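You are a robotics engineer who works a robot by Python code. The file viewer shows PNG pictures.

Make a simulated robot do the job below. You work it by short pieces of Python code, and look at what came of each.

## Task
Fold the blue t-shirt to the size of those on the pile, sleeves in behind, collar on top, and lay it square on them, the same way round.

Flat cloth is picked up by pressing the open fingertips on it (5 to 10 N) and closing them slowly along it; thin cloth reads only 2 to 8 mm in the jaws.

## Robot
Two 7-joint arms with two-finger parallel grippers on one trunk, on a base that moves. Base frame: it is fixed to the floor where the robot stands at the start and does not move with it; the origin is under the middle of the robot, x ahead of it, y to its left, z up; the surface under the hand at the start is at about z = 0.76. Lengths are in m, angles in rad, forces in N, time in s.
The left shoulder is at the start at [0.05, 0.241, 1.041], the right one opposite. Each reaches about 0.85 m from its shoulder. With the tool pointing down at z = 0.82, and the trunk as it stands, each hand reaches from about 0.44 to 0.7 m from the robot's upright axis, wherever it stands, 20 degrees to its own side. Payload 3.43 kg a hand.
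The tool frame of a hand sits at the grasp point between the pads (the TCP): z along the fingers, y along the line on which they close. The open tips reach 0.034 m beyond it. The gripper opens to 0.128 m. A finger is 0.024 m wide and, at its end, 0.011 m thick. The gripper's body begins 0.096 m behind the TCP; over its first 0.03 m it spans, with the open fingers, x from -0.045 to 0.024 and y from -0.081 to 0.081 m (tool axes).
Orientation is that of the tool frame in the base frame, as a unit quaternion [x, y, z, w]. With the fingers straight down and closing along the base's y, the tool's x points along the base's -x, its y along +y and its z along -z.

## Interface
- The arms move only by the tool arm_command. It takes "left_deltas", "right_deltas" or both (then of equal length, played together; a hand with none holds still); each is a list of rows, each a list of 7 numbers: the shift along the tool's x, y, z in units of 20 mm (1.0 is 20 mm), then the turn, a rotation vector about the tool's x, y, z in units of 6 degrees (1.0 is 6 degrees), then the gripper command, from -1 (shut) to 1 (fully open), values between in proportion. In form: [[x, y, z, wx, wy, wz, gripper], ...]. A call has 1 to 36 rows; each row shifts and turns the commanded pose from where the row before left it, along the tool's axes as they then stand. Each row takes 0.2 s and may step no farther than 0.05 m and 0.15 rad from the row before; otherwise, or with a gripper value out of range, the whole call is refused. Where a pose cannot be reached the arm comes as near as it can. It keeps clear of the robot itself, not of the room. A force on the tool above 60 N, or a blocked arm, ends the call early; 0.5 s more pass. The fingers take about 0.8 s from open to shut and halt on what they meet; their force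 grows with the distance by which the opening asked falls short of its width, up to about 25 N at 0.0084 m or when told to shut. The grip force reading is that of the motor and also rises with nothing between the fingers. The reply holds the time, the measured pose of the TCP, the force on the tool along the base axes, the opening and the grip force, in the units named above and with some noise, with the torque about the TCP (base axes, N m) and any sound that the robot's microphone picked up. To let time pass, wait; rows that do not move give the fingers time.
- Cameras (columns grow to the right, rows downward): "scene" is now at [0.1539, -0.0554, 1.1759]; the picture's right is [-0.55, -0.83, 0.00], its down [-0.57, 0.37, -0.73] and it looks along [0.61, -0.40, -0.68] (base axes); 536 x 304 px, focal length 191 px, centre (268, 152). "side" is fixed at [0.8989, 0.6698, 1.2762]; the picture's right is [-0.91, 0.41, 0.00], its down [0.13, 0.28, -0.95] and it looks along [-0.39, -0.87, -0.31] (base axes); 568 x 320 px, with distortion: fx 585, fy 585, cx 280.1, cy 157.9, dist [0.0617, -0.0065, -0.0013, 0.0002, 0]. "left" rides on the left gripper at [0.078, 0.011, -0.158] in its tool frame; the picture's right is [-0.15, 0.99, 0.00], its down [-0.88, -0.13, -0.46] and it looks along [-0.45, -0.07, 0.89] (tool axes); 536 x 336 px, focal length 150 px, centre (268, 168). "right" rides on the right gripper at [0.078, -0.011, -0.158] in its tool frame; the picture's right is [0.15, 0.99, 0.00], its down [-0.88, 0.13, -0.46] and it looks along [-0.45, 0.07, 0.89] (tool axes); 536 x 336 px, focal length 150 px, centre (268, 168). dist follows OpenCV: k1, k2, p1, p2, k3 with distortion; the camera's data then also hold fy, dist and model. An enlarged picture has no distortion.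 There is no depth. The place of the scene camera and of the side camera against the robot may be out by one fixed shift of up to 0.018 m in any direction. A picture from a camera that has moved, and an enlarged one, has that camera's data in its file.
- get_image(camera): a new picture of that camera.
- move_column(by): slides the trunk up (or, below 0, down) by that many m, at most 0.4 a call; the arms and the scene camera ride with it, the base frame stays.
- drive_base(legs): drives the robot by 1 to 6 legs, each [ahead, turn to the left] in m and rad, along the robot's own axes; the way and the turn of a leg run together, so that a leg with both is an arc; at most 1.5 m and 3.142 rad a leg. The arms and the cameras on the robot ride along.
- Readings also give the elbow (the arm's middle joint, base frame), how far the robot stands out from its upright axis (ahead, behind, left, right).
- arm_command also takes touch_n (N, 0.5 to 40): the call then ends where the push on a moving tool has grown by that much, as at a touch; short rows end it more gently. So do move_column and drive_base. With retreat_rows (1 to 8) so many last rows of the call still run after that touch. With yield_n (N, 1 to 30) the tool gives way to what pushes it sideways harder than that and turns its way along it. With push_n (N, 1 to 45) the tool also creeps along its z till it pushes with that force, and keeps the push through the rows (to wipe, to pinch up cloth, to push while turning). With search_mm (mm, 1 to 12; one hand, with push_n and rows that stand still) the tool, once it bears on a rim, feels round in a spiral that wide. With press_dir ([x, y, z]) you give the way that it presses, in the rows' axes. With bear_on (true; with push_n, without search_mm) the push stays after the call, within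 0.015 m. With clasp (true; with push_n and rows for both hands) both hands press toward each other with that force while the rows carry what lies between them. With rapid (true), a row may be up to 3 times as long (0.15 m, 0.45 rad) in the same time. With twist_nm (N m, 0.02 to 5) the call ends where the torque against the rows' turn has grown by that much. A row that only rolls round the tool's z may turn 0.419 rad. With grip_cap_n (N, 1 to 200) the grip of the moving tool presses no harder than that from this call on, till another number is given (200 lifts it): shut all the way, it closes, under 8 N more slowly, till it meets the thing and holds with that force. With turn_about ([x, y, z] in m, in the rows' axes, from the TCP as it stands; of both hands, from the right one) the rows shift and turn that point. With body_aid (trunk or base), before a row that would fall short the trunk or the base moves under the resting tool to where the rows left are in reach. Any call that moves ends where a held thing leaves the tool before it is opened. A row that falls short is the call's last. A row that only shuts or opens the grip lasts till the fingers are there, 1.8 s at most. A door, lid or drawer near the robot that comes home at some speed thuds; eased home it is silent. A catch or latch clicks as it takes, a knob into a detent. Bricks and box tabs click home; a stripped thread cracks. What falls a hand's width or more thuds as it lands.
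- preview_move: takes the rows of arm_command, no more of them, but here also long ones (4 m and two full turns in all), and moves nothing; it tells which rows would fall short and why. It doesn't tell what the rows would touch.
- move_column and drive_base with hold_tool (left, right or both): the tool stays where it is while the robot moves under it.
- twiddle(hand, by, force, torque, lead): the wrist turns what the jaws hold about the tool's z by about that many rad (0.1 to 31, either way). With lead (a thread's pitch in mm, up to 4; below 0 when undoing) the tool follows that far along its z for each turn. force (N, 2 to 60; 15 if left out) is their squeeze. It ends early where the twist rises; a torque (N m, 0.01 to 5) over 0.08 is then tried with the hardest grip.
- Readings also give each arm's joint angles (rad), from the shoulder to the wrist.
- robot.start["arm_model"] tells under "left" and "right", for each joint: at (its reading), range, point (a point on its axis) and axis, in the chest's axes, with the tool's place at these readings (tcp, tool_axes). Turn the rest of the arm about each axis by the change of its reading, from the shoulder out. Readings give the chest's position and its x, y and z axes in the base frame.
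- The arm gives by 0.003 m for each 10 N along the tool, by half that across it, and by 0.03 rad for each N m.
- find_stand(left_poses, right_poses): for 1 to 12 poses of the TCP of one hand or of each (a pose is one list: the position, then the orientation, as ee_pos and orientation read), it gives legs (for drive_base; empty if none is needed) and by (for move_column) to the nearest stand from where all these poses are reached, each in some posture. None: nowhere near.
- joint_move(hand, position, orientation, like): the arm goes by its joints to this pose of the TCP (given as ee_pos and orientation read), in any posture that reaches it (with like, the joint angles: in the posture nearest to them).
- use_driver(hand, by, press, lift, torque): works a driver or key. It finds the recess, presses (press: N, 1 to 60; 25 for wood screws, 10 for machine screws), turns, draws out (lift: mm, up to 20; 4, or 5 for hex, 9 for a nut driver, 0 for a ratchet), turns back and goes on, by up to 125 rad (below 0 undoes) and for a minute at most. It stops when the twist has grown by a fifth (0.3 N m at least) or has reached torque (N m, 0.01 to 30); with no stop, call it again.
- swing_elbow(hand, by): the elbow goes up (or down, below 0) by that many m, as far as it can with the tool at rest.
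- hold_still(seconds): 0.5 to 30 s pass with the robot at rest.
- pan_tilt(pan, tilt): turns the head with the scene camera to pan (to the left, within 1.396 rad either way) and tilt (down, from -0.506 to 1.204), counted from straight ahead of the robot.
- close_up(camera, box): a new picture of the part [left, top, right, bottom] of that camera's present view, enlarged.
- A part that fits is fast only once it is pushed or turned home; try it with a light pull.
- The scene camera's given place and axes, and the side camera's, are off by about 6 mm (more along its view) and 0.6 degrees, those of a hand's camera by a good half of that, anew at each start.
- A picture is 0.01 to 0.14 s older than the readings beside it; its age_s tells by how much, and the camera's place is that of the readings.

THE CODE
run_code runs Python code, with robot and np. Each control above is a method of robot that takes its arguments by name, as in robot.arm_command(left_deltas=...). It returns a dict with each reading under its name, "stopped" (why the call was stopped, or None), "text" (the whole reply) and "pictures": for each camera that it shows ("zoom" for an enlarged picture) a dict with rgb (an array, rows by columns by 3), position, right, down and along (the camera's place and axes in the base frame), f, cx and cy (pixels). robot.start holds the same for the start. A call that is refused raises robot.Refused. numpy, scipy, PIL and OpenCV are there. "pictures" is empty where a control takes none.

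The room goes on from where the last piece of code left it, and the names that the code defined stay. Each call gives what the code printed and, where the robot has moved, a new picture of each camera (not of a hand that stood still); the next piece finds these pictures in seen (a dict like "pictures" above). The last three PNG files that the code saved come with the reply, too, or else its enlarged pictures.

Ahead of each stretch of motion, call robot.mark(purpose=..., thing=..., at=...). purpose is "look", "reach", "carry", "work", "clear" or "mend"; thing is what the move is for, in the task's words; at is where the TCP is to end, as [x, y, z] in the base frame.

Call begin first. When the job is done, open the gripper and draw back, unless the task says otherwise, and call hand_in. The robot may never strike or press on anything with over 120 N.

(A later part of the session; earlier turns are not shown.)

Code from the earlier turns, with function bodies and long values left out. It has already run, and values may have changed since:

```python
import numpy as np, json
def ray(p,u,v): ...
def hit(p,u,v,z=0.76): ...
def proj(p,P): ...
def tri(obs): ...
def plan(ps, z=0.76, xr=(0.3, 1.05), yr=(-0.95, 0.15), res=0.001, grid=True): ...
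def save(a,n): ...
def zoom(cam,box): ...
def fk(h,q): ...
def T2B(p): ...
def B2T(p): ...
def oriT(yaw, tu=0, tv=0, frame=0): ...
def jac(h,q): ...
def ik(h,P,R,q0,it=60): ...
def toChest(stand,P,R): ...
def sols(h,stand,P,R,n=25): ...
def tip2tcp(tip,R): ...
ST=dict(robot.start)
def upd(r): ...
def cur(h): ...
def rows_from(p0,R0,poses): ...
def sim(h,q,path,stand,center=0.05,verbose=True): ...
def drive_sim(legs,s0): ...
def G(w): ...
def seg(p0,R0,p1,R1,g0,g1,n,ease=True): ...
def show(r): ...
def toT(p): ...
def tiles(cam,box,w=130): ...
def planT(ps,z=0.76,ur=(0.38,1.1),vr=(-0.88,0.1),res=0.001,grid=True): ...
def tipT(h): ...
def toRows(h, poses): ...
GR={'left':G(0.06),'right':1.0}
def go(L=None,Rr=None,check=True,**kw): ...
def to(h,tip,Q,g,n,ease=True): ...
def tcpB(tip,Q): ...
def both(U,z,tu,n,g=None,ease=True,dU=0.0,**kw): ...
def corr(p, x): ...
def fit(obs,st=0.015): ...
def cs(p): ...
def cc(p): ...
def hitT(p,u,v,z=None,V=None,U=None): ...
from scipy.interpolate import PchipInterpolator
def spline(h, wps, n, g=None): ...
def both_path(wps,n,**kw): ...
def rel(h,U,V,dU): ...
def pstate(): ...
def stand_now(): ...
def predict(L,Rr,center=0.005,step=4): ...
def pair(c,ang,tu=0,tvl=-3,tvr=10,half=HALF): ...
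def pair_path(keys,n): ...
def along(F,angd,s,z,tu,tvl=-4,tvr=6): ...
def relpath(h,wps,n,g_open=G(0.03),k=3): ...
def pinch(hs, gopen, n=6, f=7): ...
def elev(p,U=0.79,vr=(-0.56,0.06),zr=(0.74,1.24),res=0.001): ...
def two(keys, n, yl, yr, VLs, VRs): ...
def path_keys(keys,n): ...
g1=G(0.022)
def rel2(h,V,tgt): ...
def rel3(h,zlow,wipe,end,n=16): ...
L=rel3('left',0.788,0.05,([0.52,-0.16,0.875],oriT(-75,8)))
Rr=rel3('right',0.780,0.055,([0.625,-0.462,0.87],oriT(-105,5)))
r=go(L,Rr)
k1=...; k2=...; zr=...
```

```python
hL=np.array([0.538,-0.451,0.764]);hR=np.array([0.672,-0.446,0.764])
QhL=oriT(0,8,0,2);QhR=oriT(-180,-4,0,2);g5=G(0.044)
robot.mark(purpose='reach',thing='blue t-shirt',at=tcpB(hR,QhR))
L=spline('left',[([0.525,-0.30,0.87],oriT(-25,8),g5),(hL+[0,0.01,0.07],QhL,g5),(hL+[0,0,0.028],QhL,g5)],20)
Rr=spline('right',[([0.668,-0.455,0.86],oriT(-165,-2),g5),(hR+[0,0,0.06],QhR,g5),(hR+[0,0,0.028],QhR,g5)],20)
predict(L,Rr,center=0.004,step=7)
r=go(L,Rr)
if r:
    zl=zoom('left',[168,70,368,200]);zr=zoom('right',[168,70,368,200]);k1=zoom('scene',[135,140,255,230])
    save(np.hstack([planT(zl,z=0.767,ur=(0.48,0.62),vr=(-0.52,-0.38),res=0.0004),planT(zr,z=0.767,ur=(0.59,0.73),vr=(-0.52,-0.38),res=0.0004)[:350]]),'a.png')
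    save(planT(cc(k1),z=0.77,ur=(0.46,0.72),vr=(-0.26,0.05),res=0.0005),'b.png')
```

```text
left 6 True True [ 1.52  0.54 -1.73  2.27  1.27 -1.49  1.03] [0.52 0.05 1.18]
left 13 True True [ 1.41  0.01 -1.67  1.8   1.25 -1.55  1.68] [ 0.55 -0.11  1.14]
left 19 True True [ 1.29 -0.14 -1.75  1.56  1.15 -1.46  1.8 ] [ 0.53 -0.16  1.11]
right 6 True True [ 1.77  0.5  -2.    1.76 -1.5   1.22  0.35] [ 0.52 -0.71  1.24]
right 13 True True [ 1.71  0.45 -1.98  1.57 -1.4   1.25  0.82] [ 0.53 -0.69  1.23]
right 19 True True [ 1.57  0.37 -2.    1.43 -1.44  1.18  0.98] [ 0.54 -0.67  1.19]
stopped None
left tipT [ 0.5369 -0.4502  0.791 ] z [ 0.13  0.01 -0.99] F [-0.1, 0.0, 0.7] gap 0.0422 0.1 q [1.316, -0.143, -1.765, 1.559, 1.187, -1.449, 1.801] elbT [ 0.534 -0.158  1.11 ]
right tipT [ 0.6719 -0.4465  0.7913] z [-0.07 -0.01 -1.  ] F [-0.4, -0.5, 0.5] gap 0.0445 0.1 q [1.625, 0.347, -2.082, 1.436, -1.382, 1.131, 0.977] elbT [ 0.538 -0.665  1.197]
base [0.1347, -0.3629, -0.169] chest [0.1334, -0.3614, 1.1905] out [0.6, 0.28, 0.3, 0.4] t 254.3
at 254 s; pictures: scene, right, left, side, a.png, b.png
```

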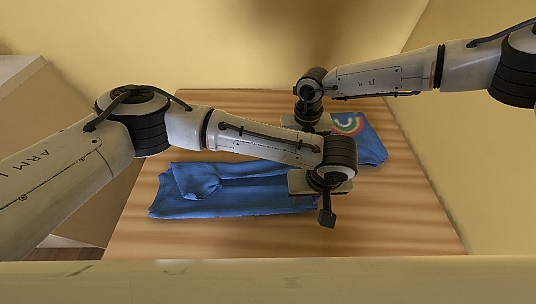

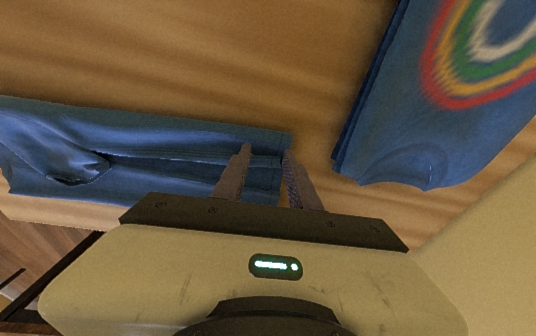

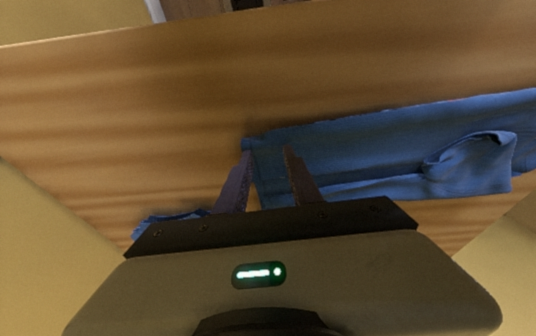

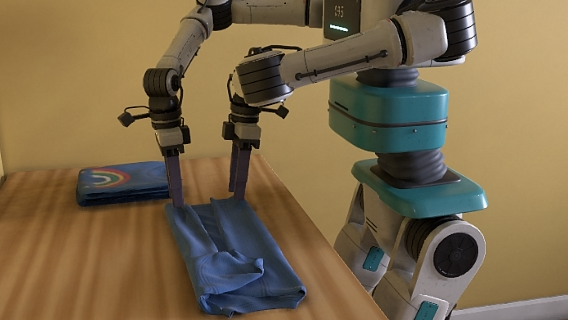

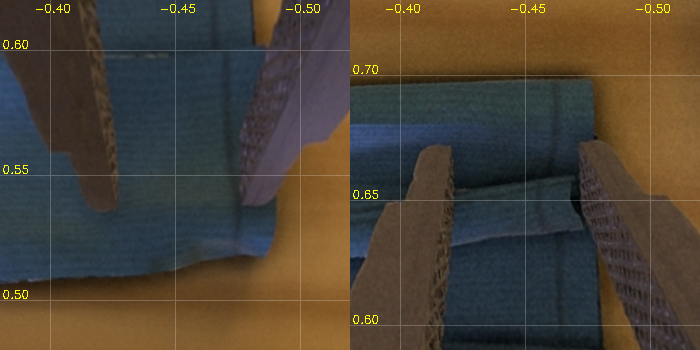

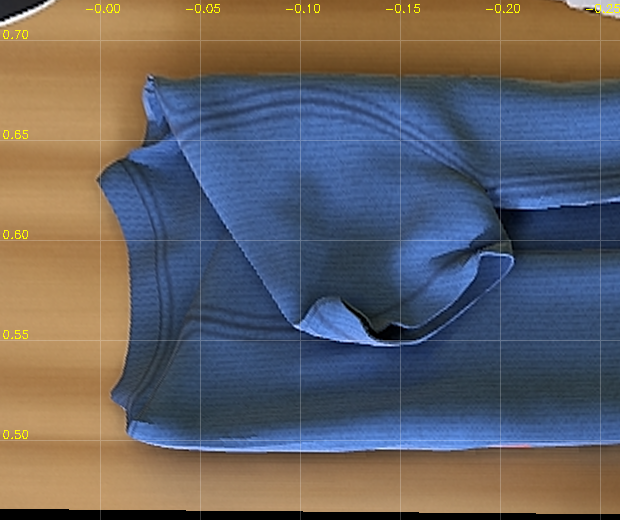

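```python
hL=np.array([0.537,-0.451,0.764]);hR=np.array([0.674,-0.446,0.764])
robot.mark(purpose='work',thing='blue t-shirt',at=tcpB(hR,QhR))
r=go(to('left',hL+[0,0,0.003],QhL,g5,4),to('right',hR+[0,0,0.002],QhR,g5,4))
pinch(['left','right'],g5,n=6)
zl=zoom('left',[188,90,348,190]);zr=zoom('right',[188,90,348,190]);k1=zoom('scene',[135,140,295,230])
save(np.hstack([zl['rgb'],zr['rgb']]),'a.png');save(planT(cc(k1),z=0.77,ur=(0.46,0.72),vr=(-0.4,0.05),res=0.0006),'b.png')
```

```text
stopped None
left tipT [ 0.5378 -0.4514  0.7679] z [ 0.14  0.01 -0.99] F [-0.3, 0.9, 0.4] gap 0.0422 0.1 q [1.274, -0.154, -1.803, 1.522, 1.141, -1.414, 1.798] elbT [ 0.531 -0.161  1.098]
right tipT [ 0.6742 -0.446   0.767 ] z [-0.07 -0.01 -1.  ] F [-2.0, -0.3, 5.1] gap 0.0445 0.1 q [1.573, 0.326, -2.093, 1.386, -1.403, 1.1, 0.963] elbT [ 0.539 -0.659  1.181]
base [0.1347, -0.3629, -0.169] chest [0.1331, -0.3612, 1.1905] out [0.6, 0.28, 0.3, 0.4] t 255.5
left press [-0.6, 0.2, 6.3] [ 0.5379 -0.4525  0.7656]
right press [-0.7, 0.9, 7.1] [ 0.6738 -0.4459  0.7662]
stopped None
left tipT [ 0.5379 -0.4528  0.7658] z [ 0.15 -0.   -0.99] F [-0.3, -0.3, 7.1] gap 0.0084 6.4 q [1.264, -0.148, -1.801, 1.527, 1.122, -1.405, 1.808] elbT [ 0.53  -0.16   1.094]
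right tipT [ 0.6741 -0.4456  0.7657] z [-0.07 -0.   -1.  ] F [-0.9, -1.2, 7.2] gap 0.0087 3.2 q [1.567, 0.325, -2.091, 1.381, -1.403, 1.098, 0.963] elbT [ 0.539 -0.659  1.18 ]
base [0.1347, -0.3629, -0.169] chest [0.1326, -0.361, 1.1905] out [0.6, 0.28, 0.3, 0.4] t 267.3
at 267 s; pictures: scene, right, left, side, a.png, b.png
```

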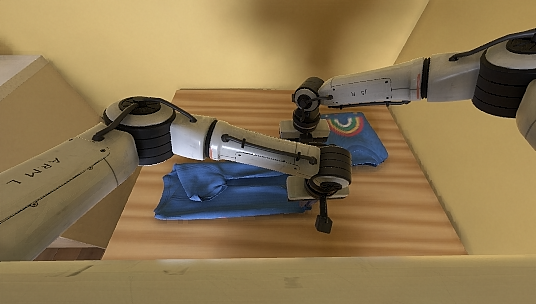

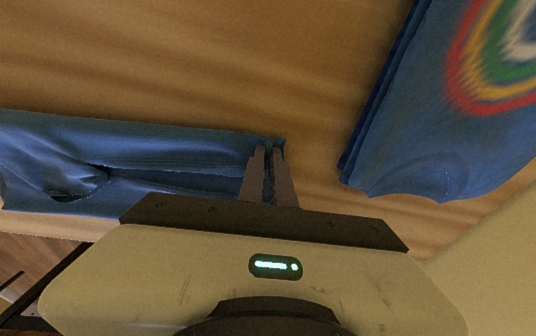

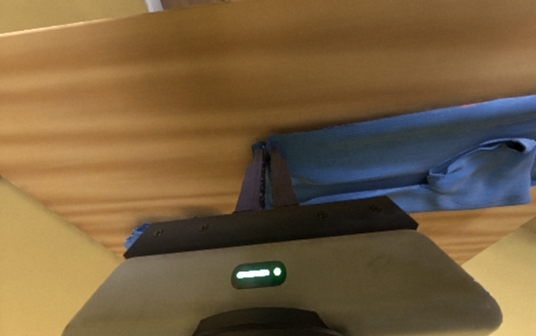

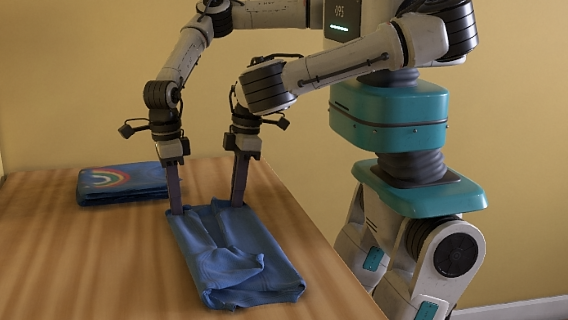

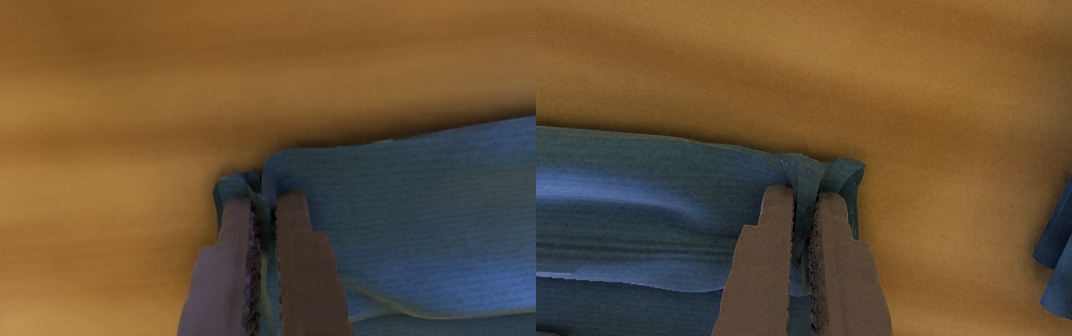

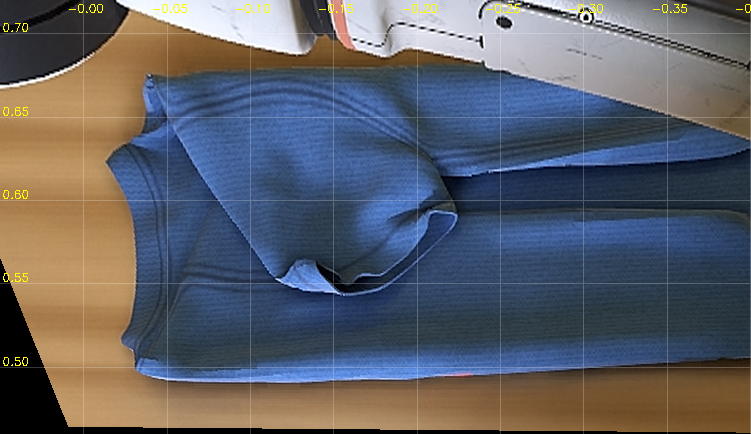

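```python
def pairB(c,ang,tl=8,tr=-4,tv=0,half=0.068):
    # left hand near, right hand far when ang=0; ang turns the pair to the left
    a=np.radians(ang);e=np.array([np.cos(a),np.sin(a),0]);c=np.array(c,float)
    return (c-half*e,oriT(0,tl,tv,ang)),(c+half*e,oriT(-180,tr,tv,ang))
def pstateB():
    l=tipT('left')[0];r_=tipT('right')[0];d=r_-l
    return (l+r_)/2,np.degrees(np.arctan2(d[1],d[0])),np.linalg.norm(d[:2])/2
def pathB(keys,n,half=0.068,g=-1):
    K=np.array(keys,float);w=np.array([1,1,1,0.0025,0.001,0.001,0.002])
    d=np.r_[0,np.cumsum(np.linalg.norm(np.diff(K,axis=0)*w,axis=1))];d/=d[-1];f=PchipInterpolator(d,K);L=[];Rr=[]
    for i in range(1,n+1):
        s=i/n;s=min(1,0.4*s+0.6*(3*s*s-2*s**3));k=f(s);a,b=pairB(k[:3],*k[3:],half=half)
        L.append((*a,g));Rr.append((*b,g))
    return L,Rr
c,ang,half=pstateB();print(c,ang,half)
K=[(*c,ang,8,-4,0),(0.604,-0.425,0.825,2.5,8,-4,0),(0.60,-0.345,0.905,2,9,-3,0),(0.594,-0.235,0.93,2,10,-2,0)]
L,Rr=pathB(K,18)
predict(L,Rr,center=0.004,step=6)
robot.mark(purpose='work',thing='blue t-shirt',at=tcpB([0.652,-0.082,0.785],oriT(-180)))
r=go(L,Rr)
k2=zoom('side',[130,130,340,320]);zl=zoom('left',[188,60,448,220])
```

```text
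[ 0.60597166 -0.44923833  0.76572672] 3.022282100179919 0.06818590116635953
left 5 True True [ 1.39 -0.03 -1.68  1.75  1.24 -1.54  1.84] [ 0.55 -0.12  1.13]
left 11 True True [ 1.53  0.28 -1.57  2.1   1.38 -1.63  1.86] [ 0.54 -0.03  1.18]
left 17 True True [ 1.58  0.58 -1.56  2.32  1.42 -1.62  1.78] [0.51 0.06 1.19]
right 5 True True [ 1.68  0.3  -1.99  1.43 -1.34  1.24  1.02] [ 0.54 -0.65  1.22]
right 11 True True [ 1.77  0.07 -1.88  1.3  -1.25  1.37  1.12] [ 0.55 -0.58  1.24]
right 17 True True [ 1.75 -0.19 -1.83  1.02 -1.23  1.43  1.13] [ 0.54 -0.5   1.24]
stopped None
left tipT [ 0.5276 -0.2376  0.9288] z [ 0.16  0.02 -0.99] F [0.2, 0.8, -0.5] gap 0.0072 3.5 q [1.548, 0.572, -1.532, 2.309, 1.414, -1.646, 1.765] elbT [0.514 0.058 1.185]
right tipT [ 0.6625 -0.2336  0.9284] z [-0.04  0.01 -1.  ] F [-0.9, -1.9, 0.9] gap 0.0046 21.7 q [1.77, -0.19, -1.868, 1.03, -1.187, 1.403, 1.114] elbT [ 0.537 -0.499  1.245]
base [0.1347, -0.3629, -0.169] chest [0.1334, -0.3615, 1.1908] out [0.58, 0.28, 0.45, 0.3] t 271.4
at 272 s; pictures: scene, right, left, side, 331_zoom.png, 332_zoom.png
```

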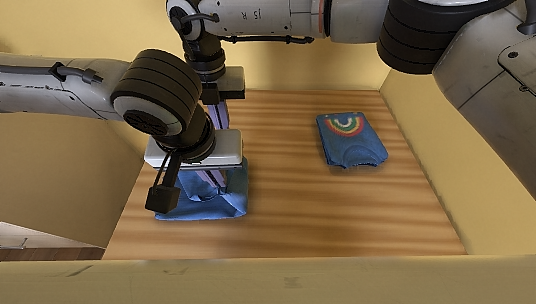

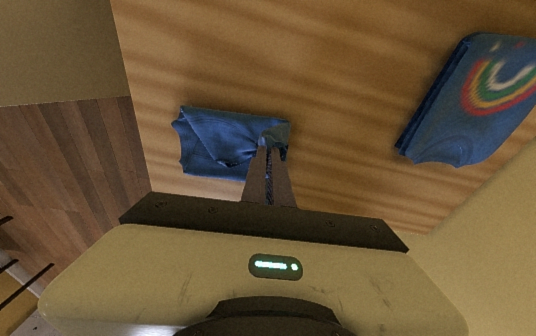

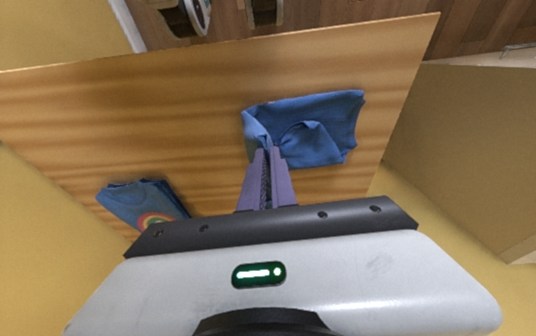

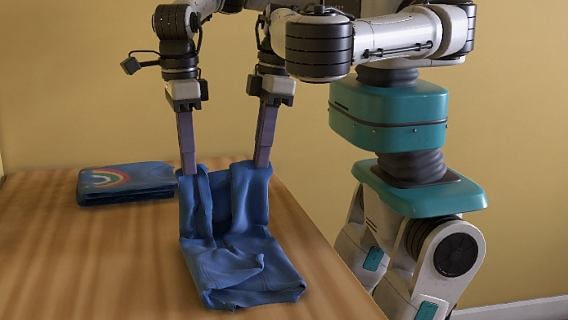

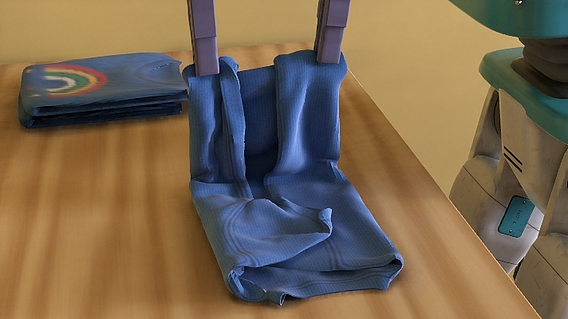

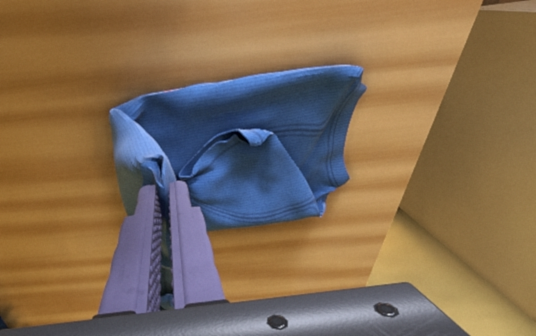

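```python
r=upd(robot.drive_base(legs=[[-0.012,float(np.radians(30))]],hold_tool='both'));show(r);print(stand_now(),pstateB())
zl=zoom('left',[188,60,448,220])
save(planT(zl,z=0.77,ur=(0.46,0.72),vr=(-0.3,0.05),res=0.0006),'b.png')
```

```text
stopped None
left tipT [ 0.5281 -0.2378  0.9284] z [ 0.17  0.01 -0.99] F [-1.4, -0.1, -0.7] gap 0.0072 3.8 q [1.541, 0.026, -1.531, 1.831, 1.388, -1.583, 1.316] elbT [0.38  0.04  1.181]
right tipT [ 0.6633 -0.2337  0.9282] z [-0.04 -0.   -1.  ] F [0.5, 0.9, 0.7] gap 0.0046 22.0 q [1.925, 0.557, -2.028, 1.672, -1.246, 1.292, 1.475] elbT [ 0.641 -0.522  1.276]
base [0.1207, -0.3613, 0.35] chest [0.1219, -0.3621, 1.1897] out [0.57, 0.28, 0.3, 0.46] t 276.7
(np.float64(0.17999195290953987), np.float64(-0.3370147131622149), np.float64(29.553522829578814), np.float64(1.1897)) (array([ 0.5956899 , -0.23572675,  0.9283038 ]), np.float64(1.714084570784088), np.float64(0.06766162871906367))
at 277 s; pictures: scene, side, b.png
```

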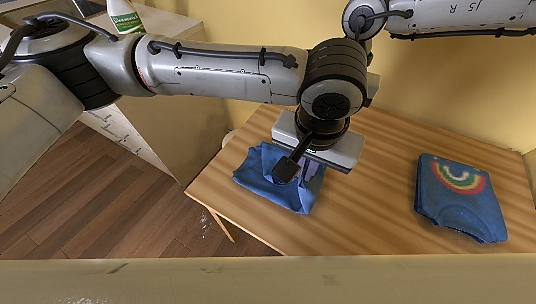

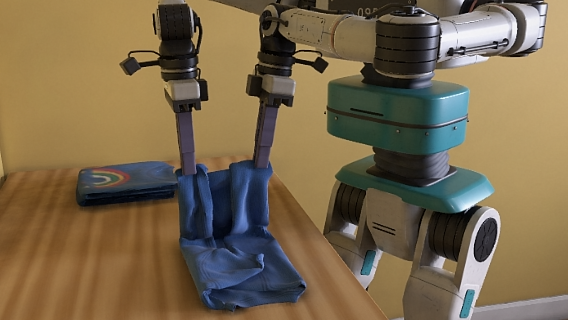

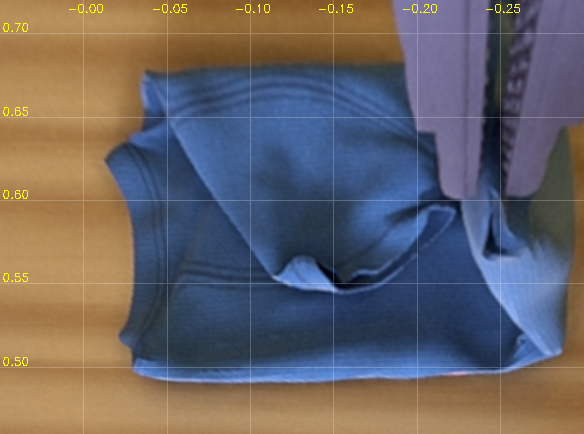

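```python
c,ang,half=pstateB()
K=[(*c,ang,10,-2,0),(0.589,-0.155,0.89,1.5,11,-1,0),(0.585,-0.10,0.83,1.5,12,0,0),(0.584,-0.080,0.79,1.5,12,0,0)]
L,Rr=pathB(K,15)
predict(L,Rr,center=0.004,step=5)
r=go(L,Rr)
if r:
    k2=zoom('side',[150,205,330,320]);zl=zoom('left',[88,50,388,220]);zr=zoom('right',[188,60,448,220])
    save(np.hstack([planT(zl,z=0.775,ur=(0.46,0.72),vr=(-0.3,0.03),res=0.0006),planT(zr,z=0.775,ur=(0.46,0.72),vr=(-0.3,0.03),res=0.0006)]),'a.png');save(k2['rgb'],'b.png');save(np.hstack([zl['rgb'],zr['rgb']]),'c.png')
```

```text
left 4 True True [ 1.51  0.23 -1.58  1.94  1.33 -1.5   1.23] [0.35 0.09 1.17]
left 9 True True [ 1.43  0.43 -1.69  1.99  1.19 -1.37  1.11] [0.3  0.14 1.15]
left 14 True True [ 1.34  0.5  -1.76  1.93  1.08 -1.26  1.04] [0.28 0.15 1.12]
right 4 True True [ 1.83  0.37 -2.    1.5  -1.27  1.27  1.52] [ 0.64 -0.46  1.26]
right 9 True True [ 1.67  0.14 -2.    1.22 -1.32  1.22  1.5 ] [ 0.62 -0.39  1.21]
right 14 True True [ 1.52  0.   -2.    0.98 -1.37  1.19  1.44] [ 0.6  -0.35  1.17]
stopped None
left tipT [ 0.5155 -0.0818  0.7901] z [ 0.21  0.   -0.98] F [-0.7, 0.1, 0.3] gap 0.0076 4.2 q [1.311, 0.503, -1.731, 1.927, 1.072, -1.274, 1.023] elbT [0.274 0.146 1.114]
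right tipT [ 0.6516 -0.0776  0.7907] z [-0.  0. -1.] F [-1.5, -0.4, 3.4] gap 0.0046 21.8 q [1.548, 0.002, -2.039, 0.995, -1.323, 1.166, 1.438] elbT [ 0.604 -0.353  1.173]
base [0.1207, -0.3613, 0.35] chest [0.1218, -0.3622, 1.1897] out [0.63, 0.28, 0.43, 0.3] t 280.2
at 281 s; pictures: scene, right, left, side, a.png, b.png, c.png
```

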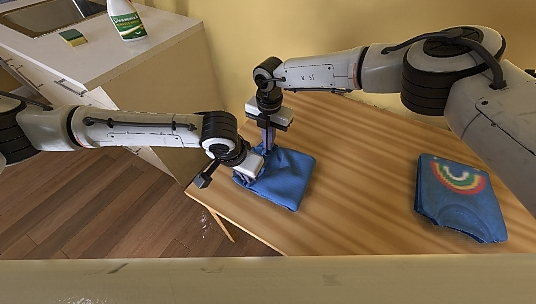

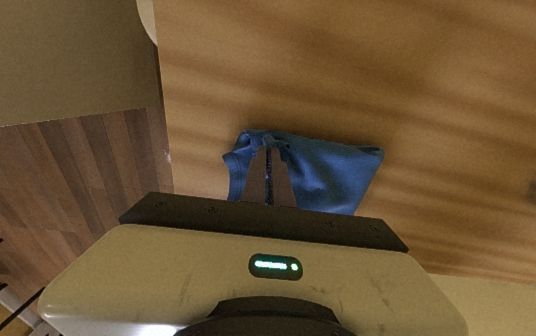

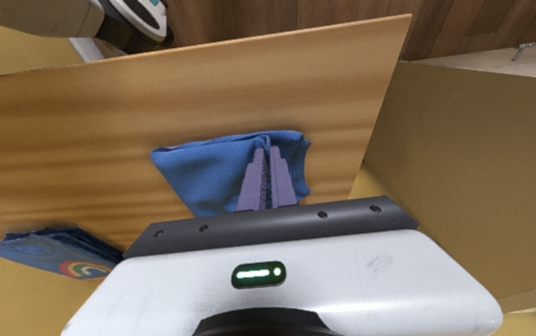

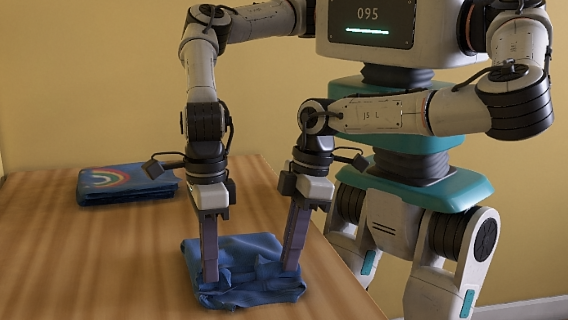

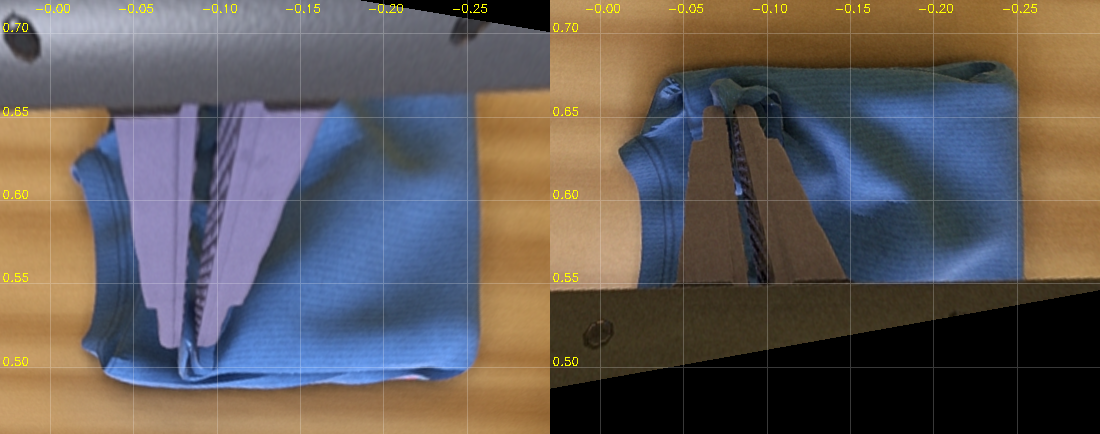

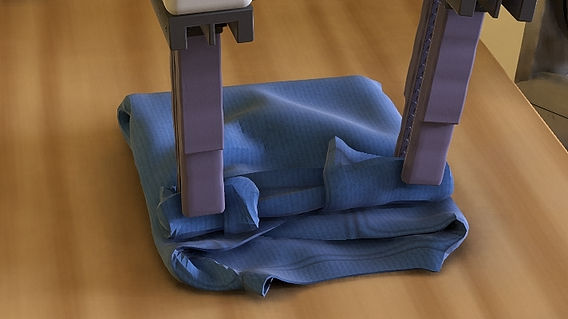

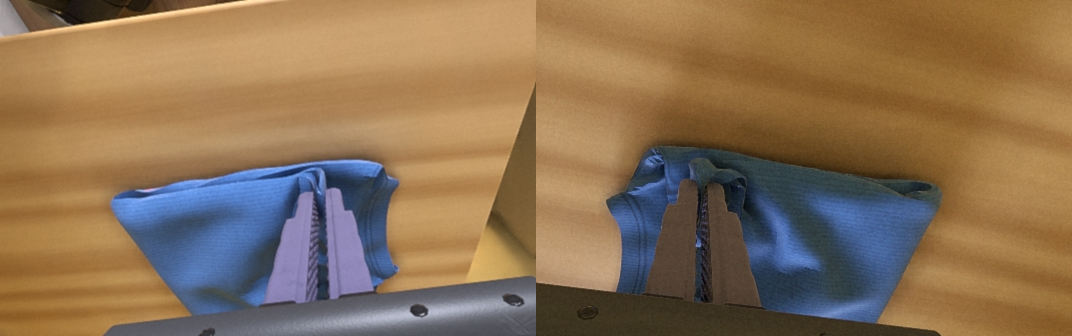

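```python
c,ang,half=pstateB();g6=G(0.048)
a,b=pairB(c+[0,0.002,-0.001],ang,12,0,0)
L=seg(*tipT('left'),a[0]+[0,0,-0.002],a[1],-1,g1,3,False);Rr=seg(*tipT('right'),b[0],b[1],-1,g1,3,False)
K=[(*(c+[0,0.002,-0.001]),ang,12,0,0),(0.584,-0.05,0.789,1.5,12,0,6),(0.583,-0.022,0.791,1.5,12,0,11),(0.583,-0.022,0.815,1.5,12,0,10),(0.584,-0.05,0.825,1.5,12,0,3),(0.584,-0.06,0.822,1.5,12,0,0)]
L2,R2=pathB(K,18,g=g1)
L2=[(t+[0,0,-0.003],Q,g1 if i<11 else g1+(g6-g1)*(i-10)/7) for i,(t,Q,g) in enumerate(L2)];R2=[(t,Q,g1 if i<11 else g1+(g6-g1)*(i-10)/7) for i,(t,Q,g) in enumerate(R2)]
robot.mark(purpose='work',thing='blue t-shirt',at=tcpB([0.652,-0.06,0.82],oriT(-180)))
r=go(L+L2,Rr+R2)
if r:
    k2=zoom('side',[160,215,320,320]);zl=zoom('left',[108,60,368,210]);zr=zoom('right',[198,70,418,210])
    save(np.hstack([planT(zl,z=0.778,ur=(0.46,0.72),vr=(-0.3,0.03),res=0.0006),planT(zr,z=0.778,ur=(0.46,0.72),vr=(-0.3,0.03),res=0.0006)]),'a.png');save(k2['rgb'],'b.png');save(np.hstack([zl['rgb'],zr['rgb']]),'c.png')
```

```text
stopped None
left tipT [ 0.5157 -0.0625  0.8191] z [ 0.21  0.01 -0.98] F [-0.2, 0.9, -0.4] gap 0.0475 0.0 q [1.363, 0.559, -1.691, 1.96, 1.143, -1.309, 0.976] elbT [0.263 0.158 1.131]
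right tipT [ 0.6523 -0.0589  0.8214] z [ 0.  0. -1.] F [0.9, 0.5, 1.5] gap 0.0479 0.2 q [1.578, -0.051, -1.998, 0.916, -1.297, 1.239, 1.414] elbT [ 0.594 -0.34   1.184]
base [0.1207, -0.3613, 0.35] chest [0.1219, -0.3623, 1.1897] out [0.64, 0.28, 0.45, 0.3] t 285.3
at 285 s; pictures: scene, right, left, side, a.png, b.png, c.png
```

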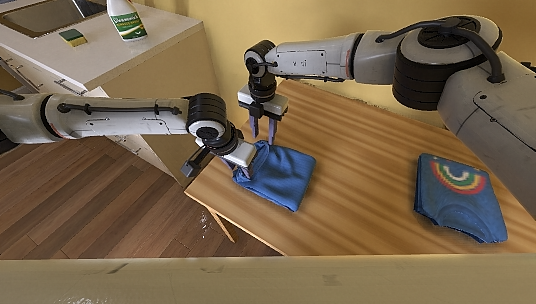

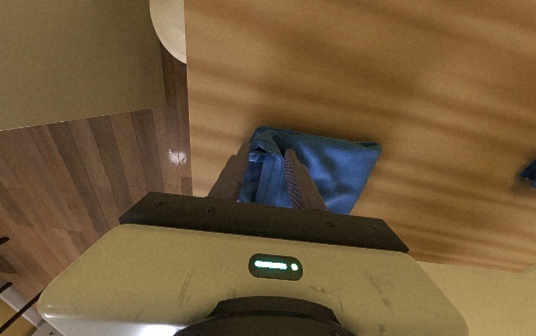

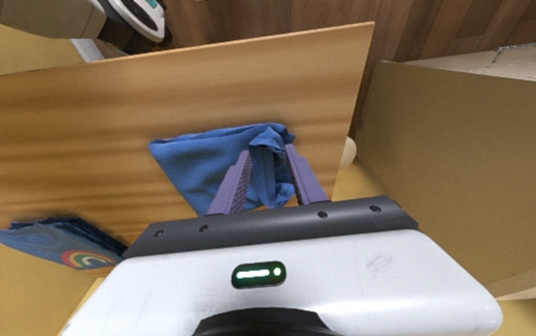

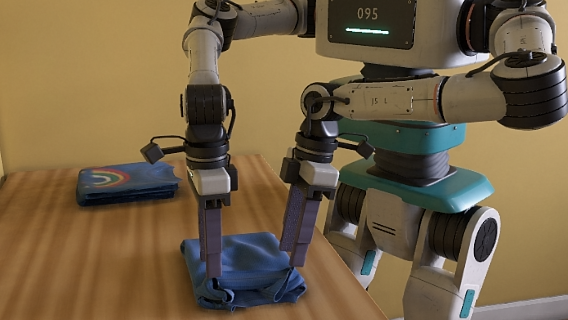

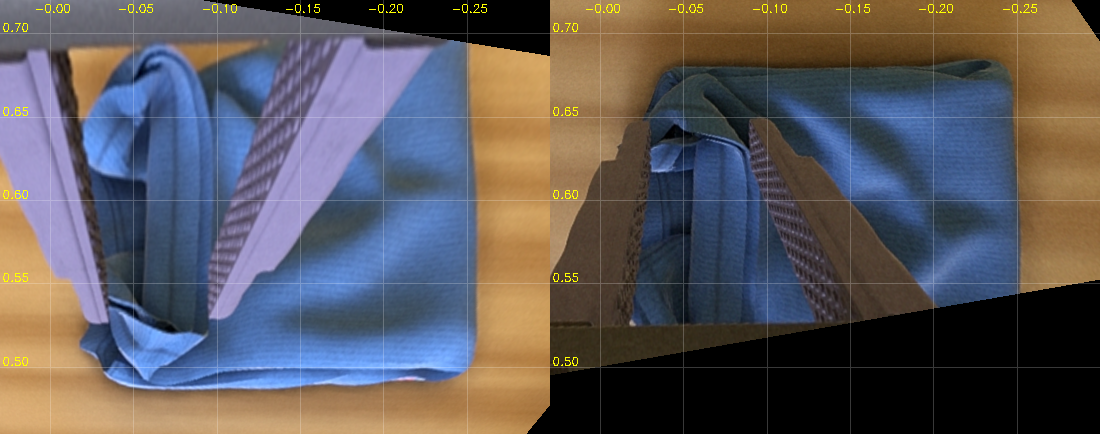

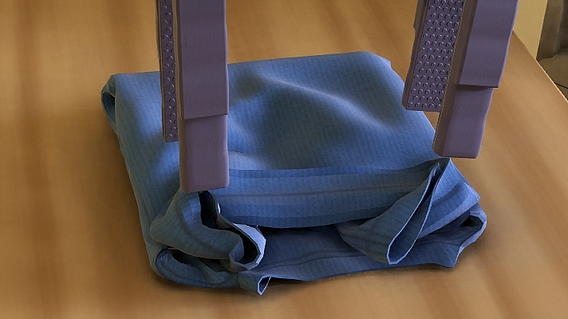

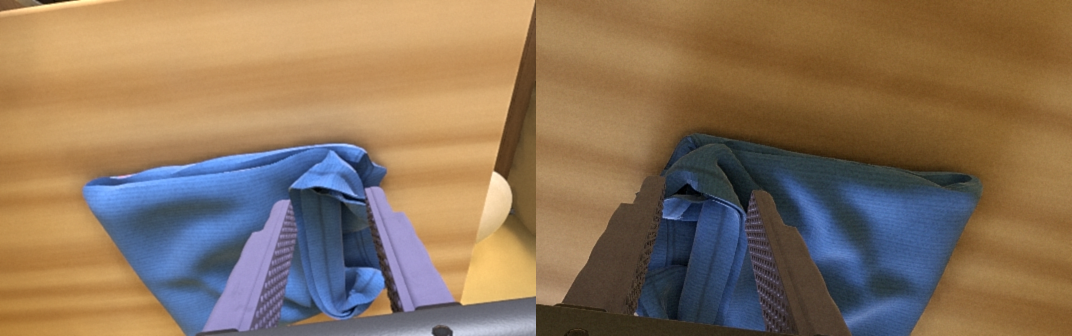

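```python
for z in(0.78,0.79,0.80): print(z,hitT(cs(k2),320,170,z=z),hitT(zl,303,225,z=z),hitT(cs(k2),320,165,V=-0.10))
c,ang,half=pstateB();gc=G(0.004)
def pathB2(keys,n,dzl=0):
    # keys: U,V,z,ang,tl,tr,tv,half,g
    K=np.array(keys,float);w=np.array([1,1,1,0.0025,0.001,0.001,0.002,1,0.02])
    d=np.r_[0,np.cumsum(np.linalg.norm(np.diff(K,axis=0)*w,axis=1))];d/=d[-1];f=PchipInterpolator(d,K);L=[];Rr=[]
    for i in range(1,n+1):
        s=i/n;s=min(1,0.6*s+0.4*(3*s*s-2*s**3));k=f(s);a,b=pairB(k[:3],*k[3:7],half=k[7]);g=float(np.clip(k[8],-1,1))
        L.append((a[0]+[0,0,dzl],a[1],g));Rr.append((*b,g))
    return L,Rr
K=[(*(c+[0,0,0.001]),ang,12,0,0,half,g6),(0.585,-0.095,0.832,1.5,12,-1,2,0.058,G(0.015)),(0.585,-0.122,0.812,1.5,12,-1,4,0.054,gc),(0.585,-0.120,0.781,1.5,12,-1,5,0.054,gc),(0.585,-0.08,0.778,1.5,12,-1,7,0.054,gc),(0.584,-0.032,0.777,1.5,12,0,10,0.054,gc),(0.584,-0.022,0.80,1.5,12,0,10,0.056,gc),(0.584,-0.045,0.825,1.5,12,0,4,0.064,G(0.03)),(0.584,-0.06,0.822,1.5,12,0,0,0.068,g6)]
L,Rr=pathB2(K,34,dzl=-0.001)
robot.mark(purpose='mend',thing='blue t-shirt',at=tcpB([0.652,-0.06,0.82],oriT(-180)))
r=go(L,Rr)
if r:
    k2=zoom('side',[160,215,320,320]);zl=zoom('left',[108,60,368,210]);zr=zoom('right',[198,70,418,210])
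    save(np.hstack([planT(zl,z=0.778,ur=(0.46,0.72),vr=(-0.3,0.03),res=0.0006),planT(zr,z=0.778,ur=(0.46,0.72),vr=(-0.3,0.03),res=0.0006)]),'a.png');save(k2['rgb'],'b.png');save(np.hstack([zl['rgb'],zr['rgb']]),'c.png')
```

```text
0.78 [ 0.574  -0.1046  0.78  ] [ 0.5543 -0.0887  0.78  ] [ 0.5749 -0.1     0.7857]
0.79 [ 0.5778 -0.0863  0.79  ] [ 0.547  -0.0871  0.79  ] [ 0.5749 -0.1     0.7857]
0.8 [ 0.5817 -0.068   0.8   ] [ 0.5396 -0.0855  0.8   ] [ 0.5749 -0.1     0.7857]
stopped None
left tipT [ 0.5157 -0.0613  0.821 ] z [ 0.21  0.01 -0.98] F [-0.4, 0.3, -0.2] gap 0.0483 0.0 q [1.393, 0.56, -1.719, 1.962, 1.159, -1.286, 0.981] elbT [0.263 0.159 1.139]
right tipT [ 0.6514 -0.0582  0.822 ] z [ 0. -0. -1.] F [-0.9, 1.4, 1.6] gap 0.0479 0.1 q [1.574, -0.058, -1.997, 0.904, -1.293, 1.246, 1.405] elbT [ 0.593 -0.338  1.184]
base [0.1207, -0.3613, 0.35] chest [0.1219, -0.3622, 1.1904] out [0.64, 0.28, 0.45, 0.3] t 292.6
at 293 s; pictures: scene, side, a.png, b.png, c.png
```

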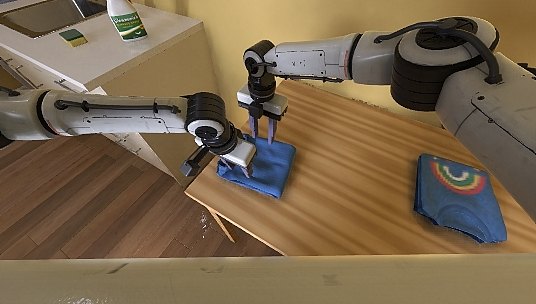

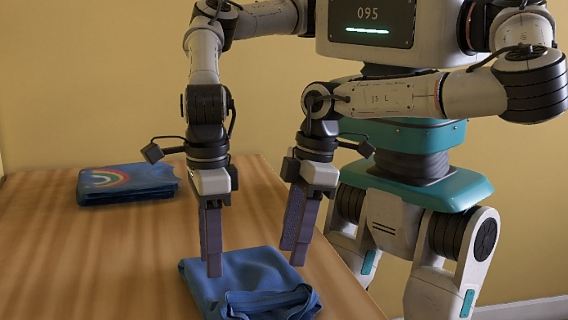

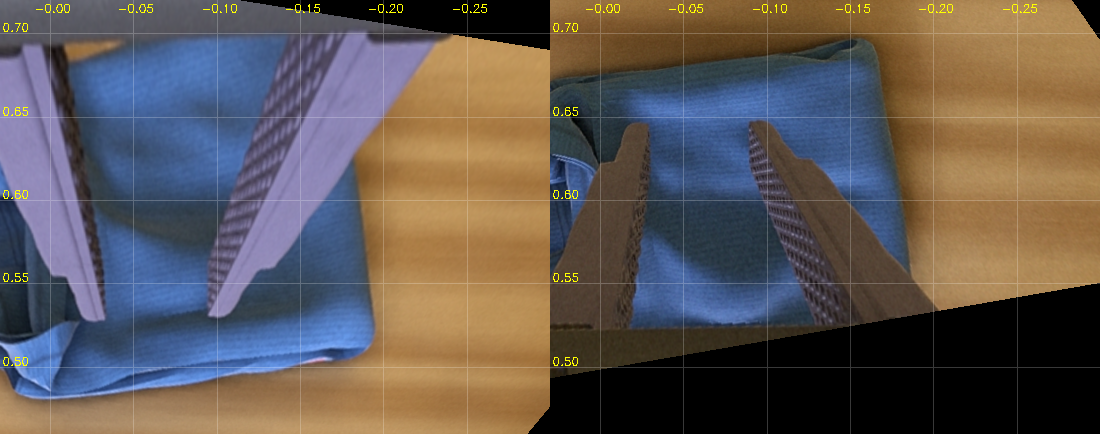

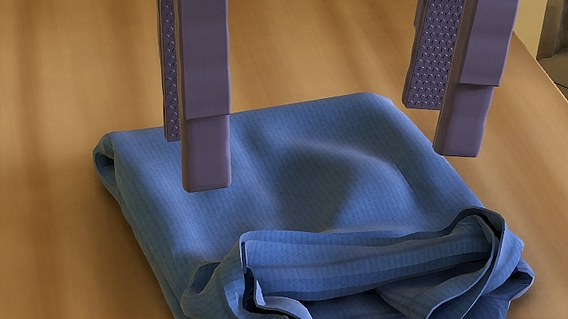

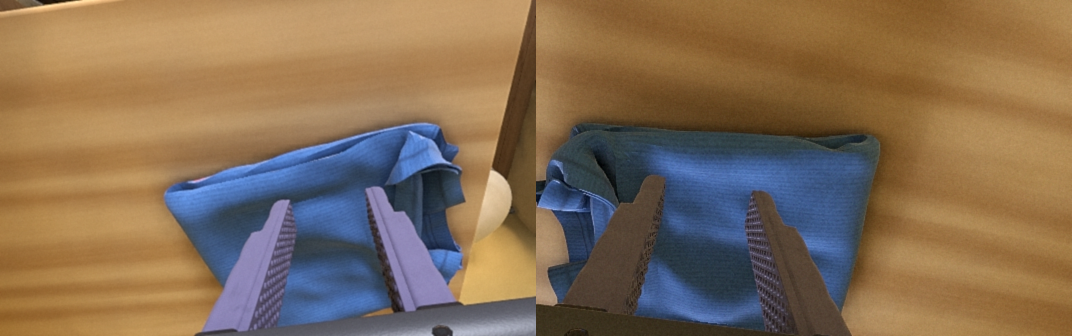

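```python
zl=zoom('left',[138,70,378,220]);zr=zoom('right',[158,70,418,210]);k2=zoom('side',[170,235,340,320]);k1=zoom('scene',[200,120,320,210])
save(np.hstack([planT(zl,z=0.778,ur=(0.46,0.72),vr=(-0.22,0.1),res=0.0006),planT(zr,z=0.778,ur=(0.46,0.72),vr=(-0.22,0.1),res=0.0006)]),'a.png');save(k2['rgb'],'b.png');save(np.hstack([zl['rgb'],zr['rgb']]),'c.png')
```

```text
at 293 s; pictures: a.png, b.png, c.png
```

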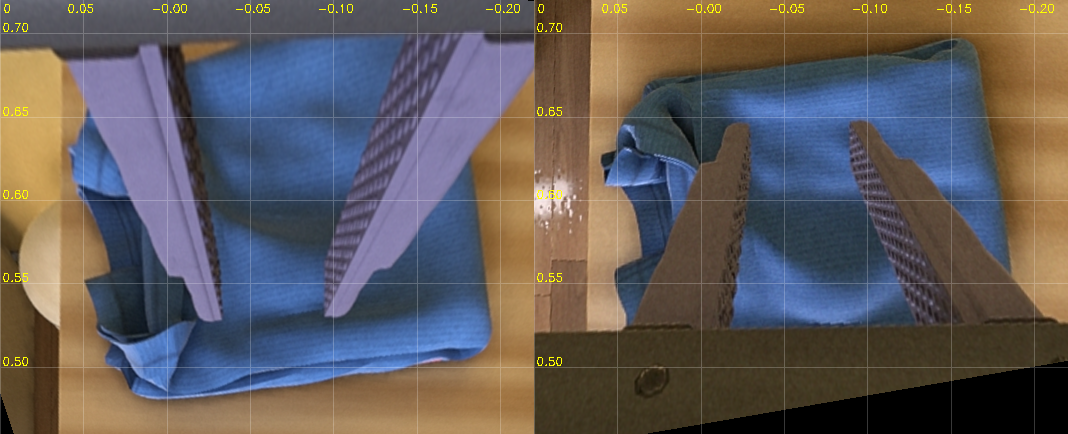

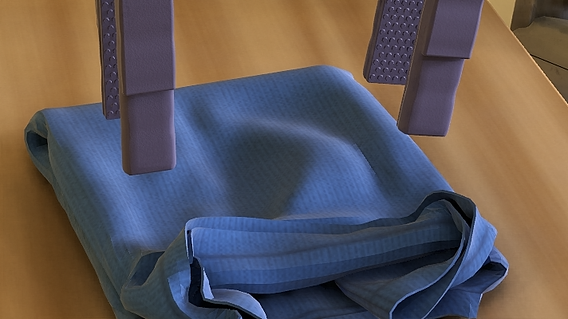

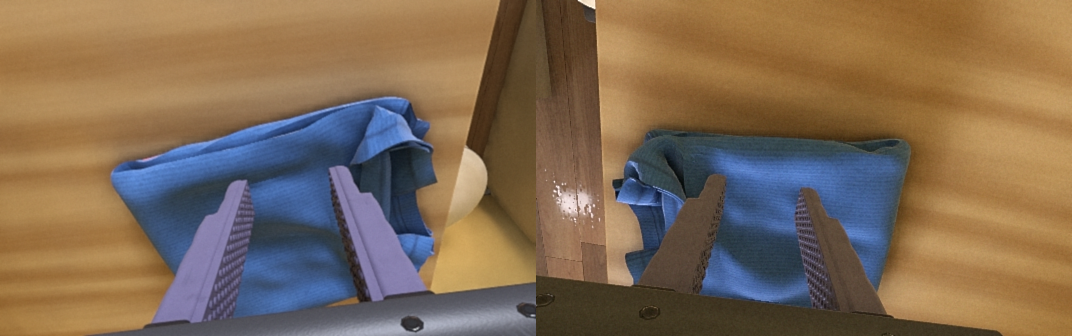

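```python
from scipy.spatial import cKDTree
def boxpts(x,y,z,s=0.01):
    g=[np.linspace(a,b,max(2,int((b-a)/s)+1)) for a,b in(x,y,z)];return np.stack(np.meshgrid(*g),-1).reshape(-1,3)
HP=np.vstack([boxpts((-0.045,0.024),(-0.083,0.083),(-0.145,-0.096)),boxpts((-0.04,0.04),(-0.04,0.04),(-0.2,-0.145)),boxpts((-0.05,0.05),(-0.05,0.05),(-0.29,-0.2),0.0125),boxpts((0.055,0.10),(-0.035,0.035),(-0.19,-0.145))])
def gap(L,Rr):
    out=[]
    for a,b in zip(L,Rr):
        A=tip2tcp(a[0],a[1])+HP@a[1].T;B=tip2tcp(b[0],b[1])+HP@b[1].T
        out.append(cKDTree(A).query(B)[0].min())
    return np.round(out,3)
Qp=oriT(-90,0,25,7);Qs=oriT(-90,0,0,7);gp=G(0.08);gsw=G(0.058)
pin=np.array([0.596,-0.14,0.775]);sw0=np.array([0.582,-0.030,0.778]);ax=np.array([-0.122,0.9925,0])
Rr=spline('right',[([0.655,-0.14,0.835],oriT(-165,0,8)),([0.62,-0.175,0.835],oriT(-110,0,20),gp),(pin+[0,-0.005,0.035],Qp,gp),(pin+[0,0,0.004],Qp,gp)],22)
L=spline('left',[([0.518,-0.05,0.835],oriT(-12,10)),([0.555,-0.03,0.84],oriT(-60,4),gsw),(sw0+[0,0,0.05],Qs,gsw),(sw0+[0,0,0.035],Qs,gsw)],16)
L=[(*tipT('left'),g6)]*6+L
print(gap(L,Rr));predict(L,Rr,center=0.004,step=6)
if gap(L,Rr).min()>0.012:
    robot.mark(purpose='mend',thing='blue t-shirt',at=tcpB(pin,Qp))
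    r=go(L,Rr)
    if r:
        r=upd(robot.arm_command(right_deltas=[[0,0,0.05,0,0,0,gp]]+[[0,0,0,0,0,0,gp]]*4,push_n=6));show(r)
        zl=zoom('left',[168,60,368,200]);k2=zoom('side',[170,235,340,320])
```

```text
[0.072 0.069 0.066 0.063 0.06  0.055 0.046 0.04  0.037 0.043 0.054 0.062
 0.066 0.069 0.074 0.077 0.066 0.056 0.053 0.053 0.052 0.051]
left 5 True True [ 1.39  0.56 -1.71  1.96  1.16 -1.29  0.98] [0.26 0.16 1.14]
left 11 True True [ 1.47  0.56 -1.72  1.85  1.34 -1.3   0.3 ] [0.27 0.16 1.16]
left 17 True True [ 1.49  0.4  -1.73  1.54  1.48 -1.35 -0.57] [0.31 0.13 1.16]
left 21 True True [ 1.45  0.32 -1.74  1.39  1.49 -1.35 -0.88] [0.33 0.11 1.15]
right 5 True True [ 1.68  0.38 -2.01  1.53 -1.46  1.03  1.32] [ 0.65 -0.46  1.21]
right 11 True True [ 1.68  0.58 -2.03  1.82 -1.66  0.88  0.82] [ 0.65 -0.53  1.21]
right 17 True True [ 1.62  0.6  -2.04  1.88 -1.76  0.73  0.29] [ 0.65 -0.53  1.19]
right 21 True True [ 1.51  0.55 -2.04  1.78 -1.82  0.66  0.16] [ 0.65 -0.52  1.16]
stopped None
left tipT [ 0.5826 -0.0301  0.813 ] z [-0. -0. -1.] F [-0.5, 0.8, -0.9] gap 0.0593 0.1 q [1.452, 0.309, -1.745, 1.377, 1.501, -1.344, -0.883] elbT [0.326 0.11  1.152]
right tipT [ 0.5963 -0.1395  0.7793] z [-0.05  0.42 -0.91] F [0.8, -0.1, 1.7] gap 0.0787 0.1 q [1.571, 0.522, -2.124, 1.784, -1.794, 0.6, 0.19] elbT [ 0.653 -0.506  1.18 ]
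base [0.1207, -0.3613, 0.35] chest [0.1218, -0.3622, 1.1909] out [0.57, 0.28, 0.38, 0.45] t 297.4
stopped None
left tipT [ 0.5825 -0.0302  0.8129] z [ 0. -0. -1.] F [-0.8, 0.8, -0.8] gap 0.0593 0.1 q [1.452, 0.311, -1.745, 1.379, 1.499, -1.342, -0.881] elbT [0.326 0.111 1.152]
right tipT [ 0.5957 -0.1385  0.7763] z [-0.05  0.42 -0.91] F [0.4, -0.4, 3.6] gap 0.0787 0.1 q [1.564, 0.517, -2.124, 1.778, -1.803, 0.599, 0.197] elbT [ 0.653 -0.504  1.178]
base [0.1207, -0.3613, 0.35] chest [0.1218, -0.3622, 1.1908] out [0.57, 0.28, 0.38, 0.45] t 298.6
at 299 s; pictures: scene, right, left, side, 362_zoom.png, 363_zoom.png
```

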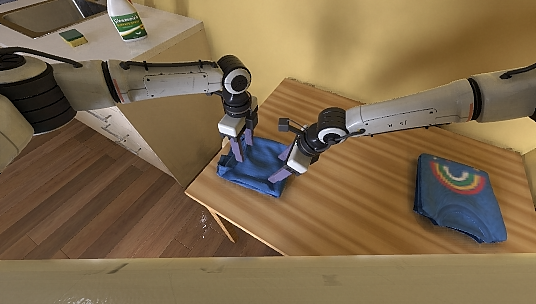

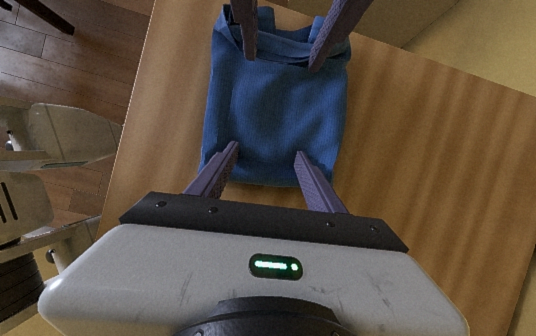

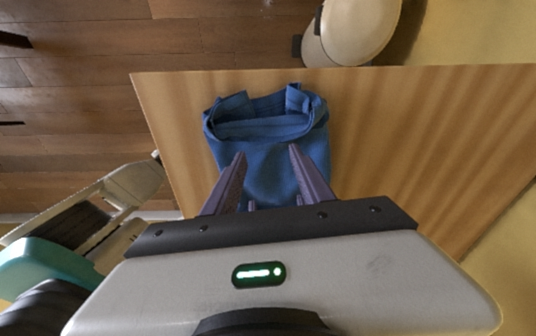

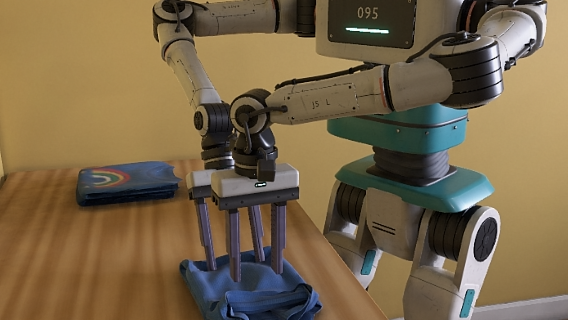

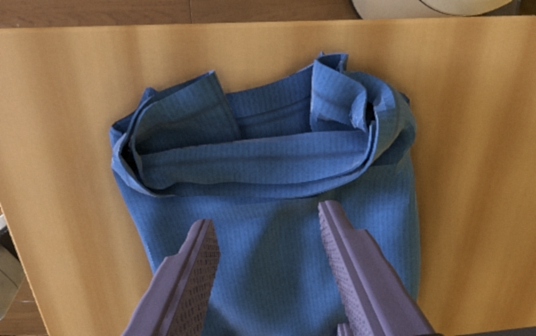

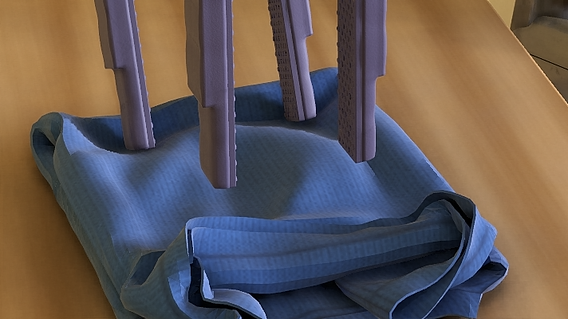

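```python
r=upd(robot.arm_command(right_deltas=[[0,0,0.05,0,0,0,gp]]+[[0,0,0,0,0,0,gp]]*4,push_n=7));print(ST['right_wrist_force'],tipT('right')[0])
gsw=G(0.07);s0=np.array([0.578,-0.030,0.778])
L=spline('left',[(s0+[0,0,0.004],Qs,gsw),(s0+0.015*ax,Qs),(s0+0.05*ax+[0,0,-0.001],Qs),(s0+0.082*ax+[0,0,-0.002],Qs),(s0+0.09*ax+[0,0,0.012],Qs),(s0+0.075*ax+[0,0,0.05],Qs)],22)
robot.mark(purpose='mend',thing='blue t-shirt',at=tcpB(s0+0.082*ax,Qs))
r=go(L,None)
zl=zoom('left',[168,100,368,220]);zr=zoom('right',[178,0,388,130]);k2=zoom('side',[170,235,340,320])
```

```text
[0.5, 0.3, 5.7] [ 0.5964085  -0.13709167  0.77458836]
stopped None
left tipT [0.5687 0.0445 0.8285] z [ 0.  0. -1.] F [-1.0, 0.3, -0.5] gap 0.0699 0.0 q [1.491, 0.461, -1.74, 1.379, 1.539, -1.354, -1.042] elbT [0.292 0.143 1.163]
right tipT [ 0.5964 -0.137   0.7746] z [-0.05  0.42 -0.91] F [0.0, 0.1, 5.9] gap 0.0787 0.0 q [1.56, 0.511, -2.122, 1.772, -1.805, 0.599, 0.197] elbT [ 0.653 -0.503  1.176]
base [0.1207, -0.3613, 0.35] chest [0.1216, -0.3624, 1.1896] out [0.6, 0.28, 0.43, 0.45] t 304.7
at 305 s; pictures: scene, left, side, 368_zoom.png, 369_zoom.png, 370_zoom.png
```

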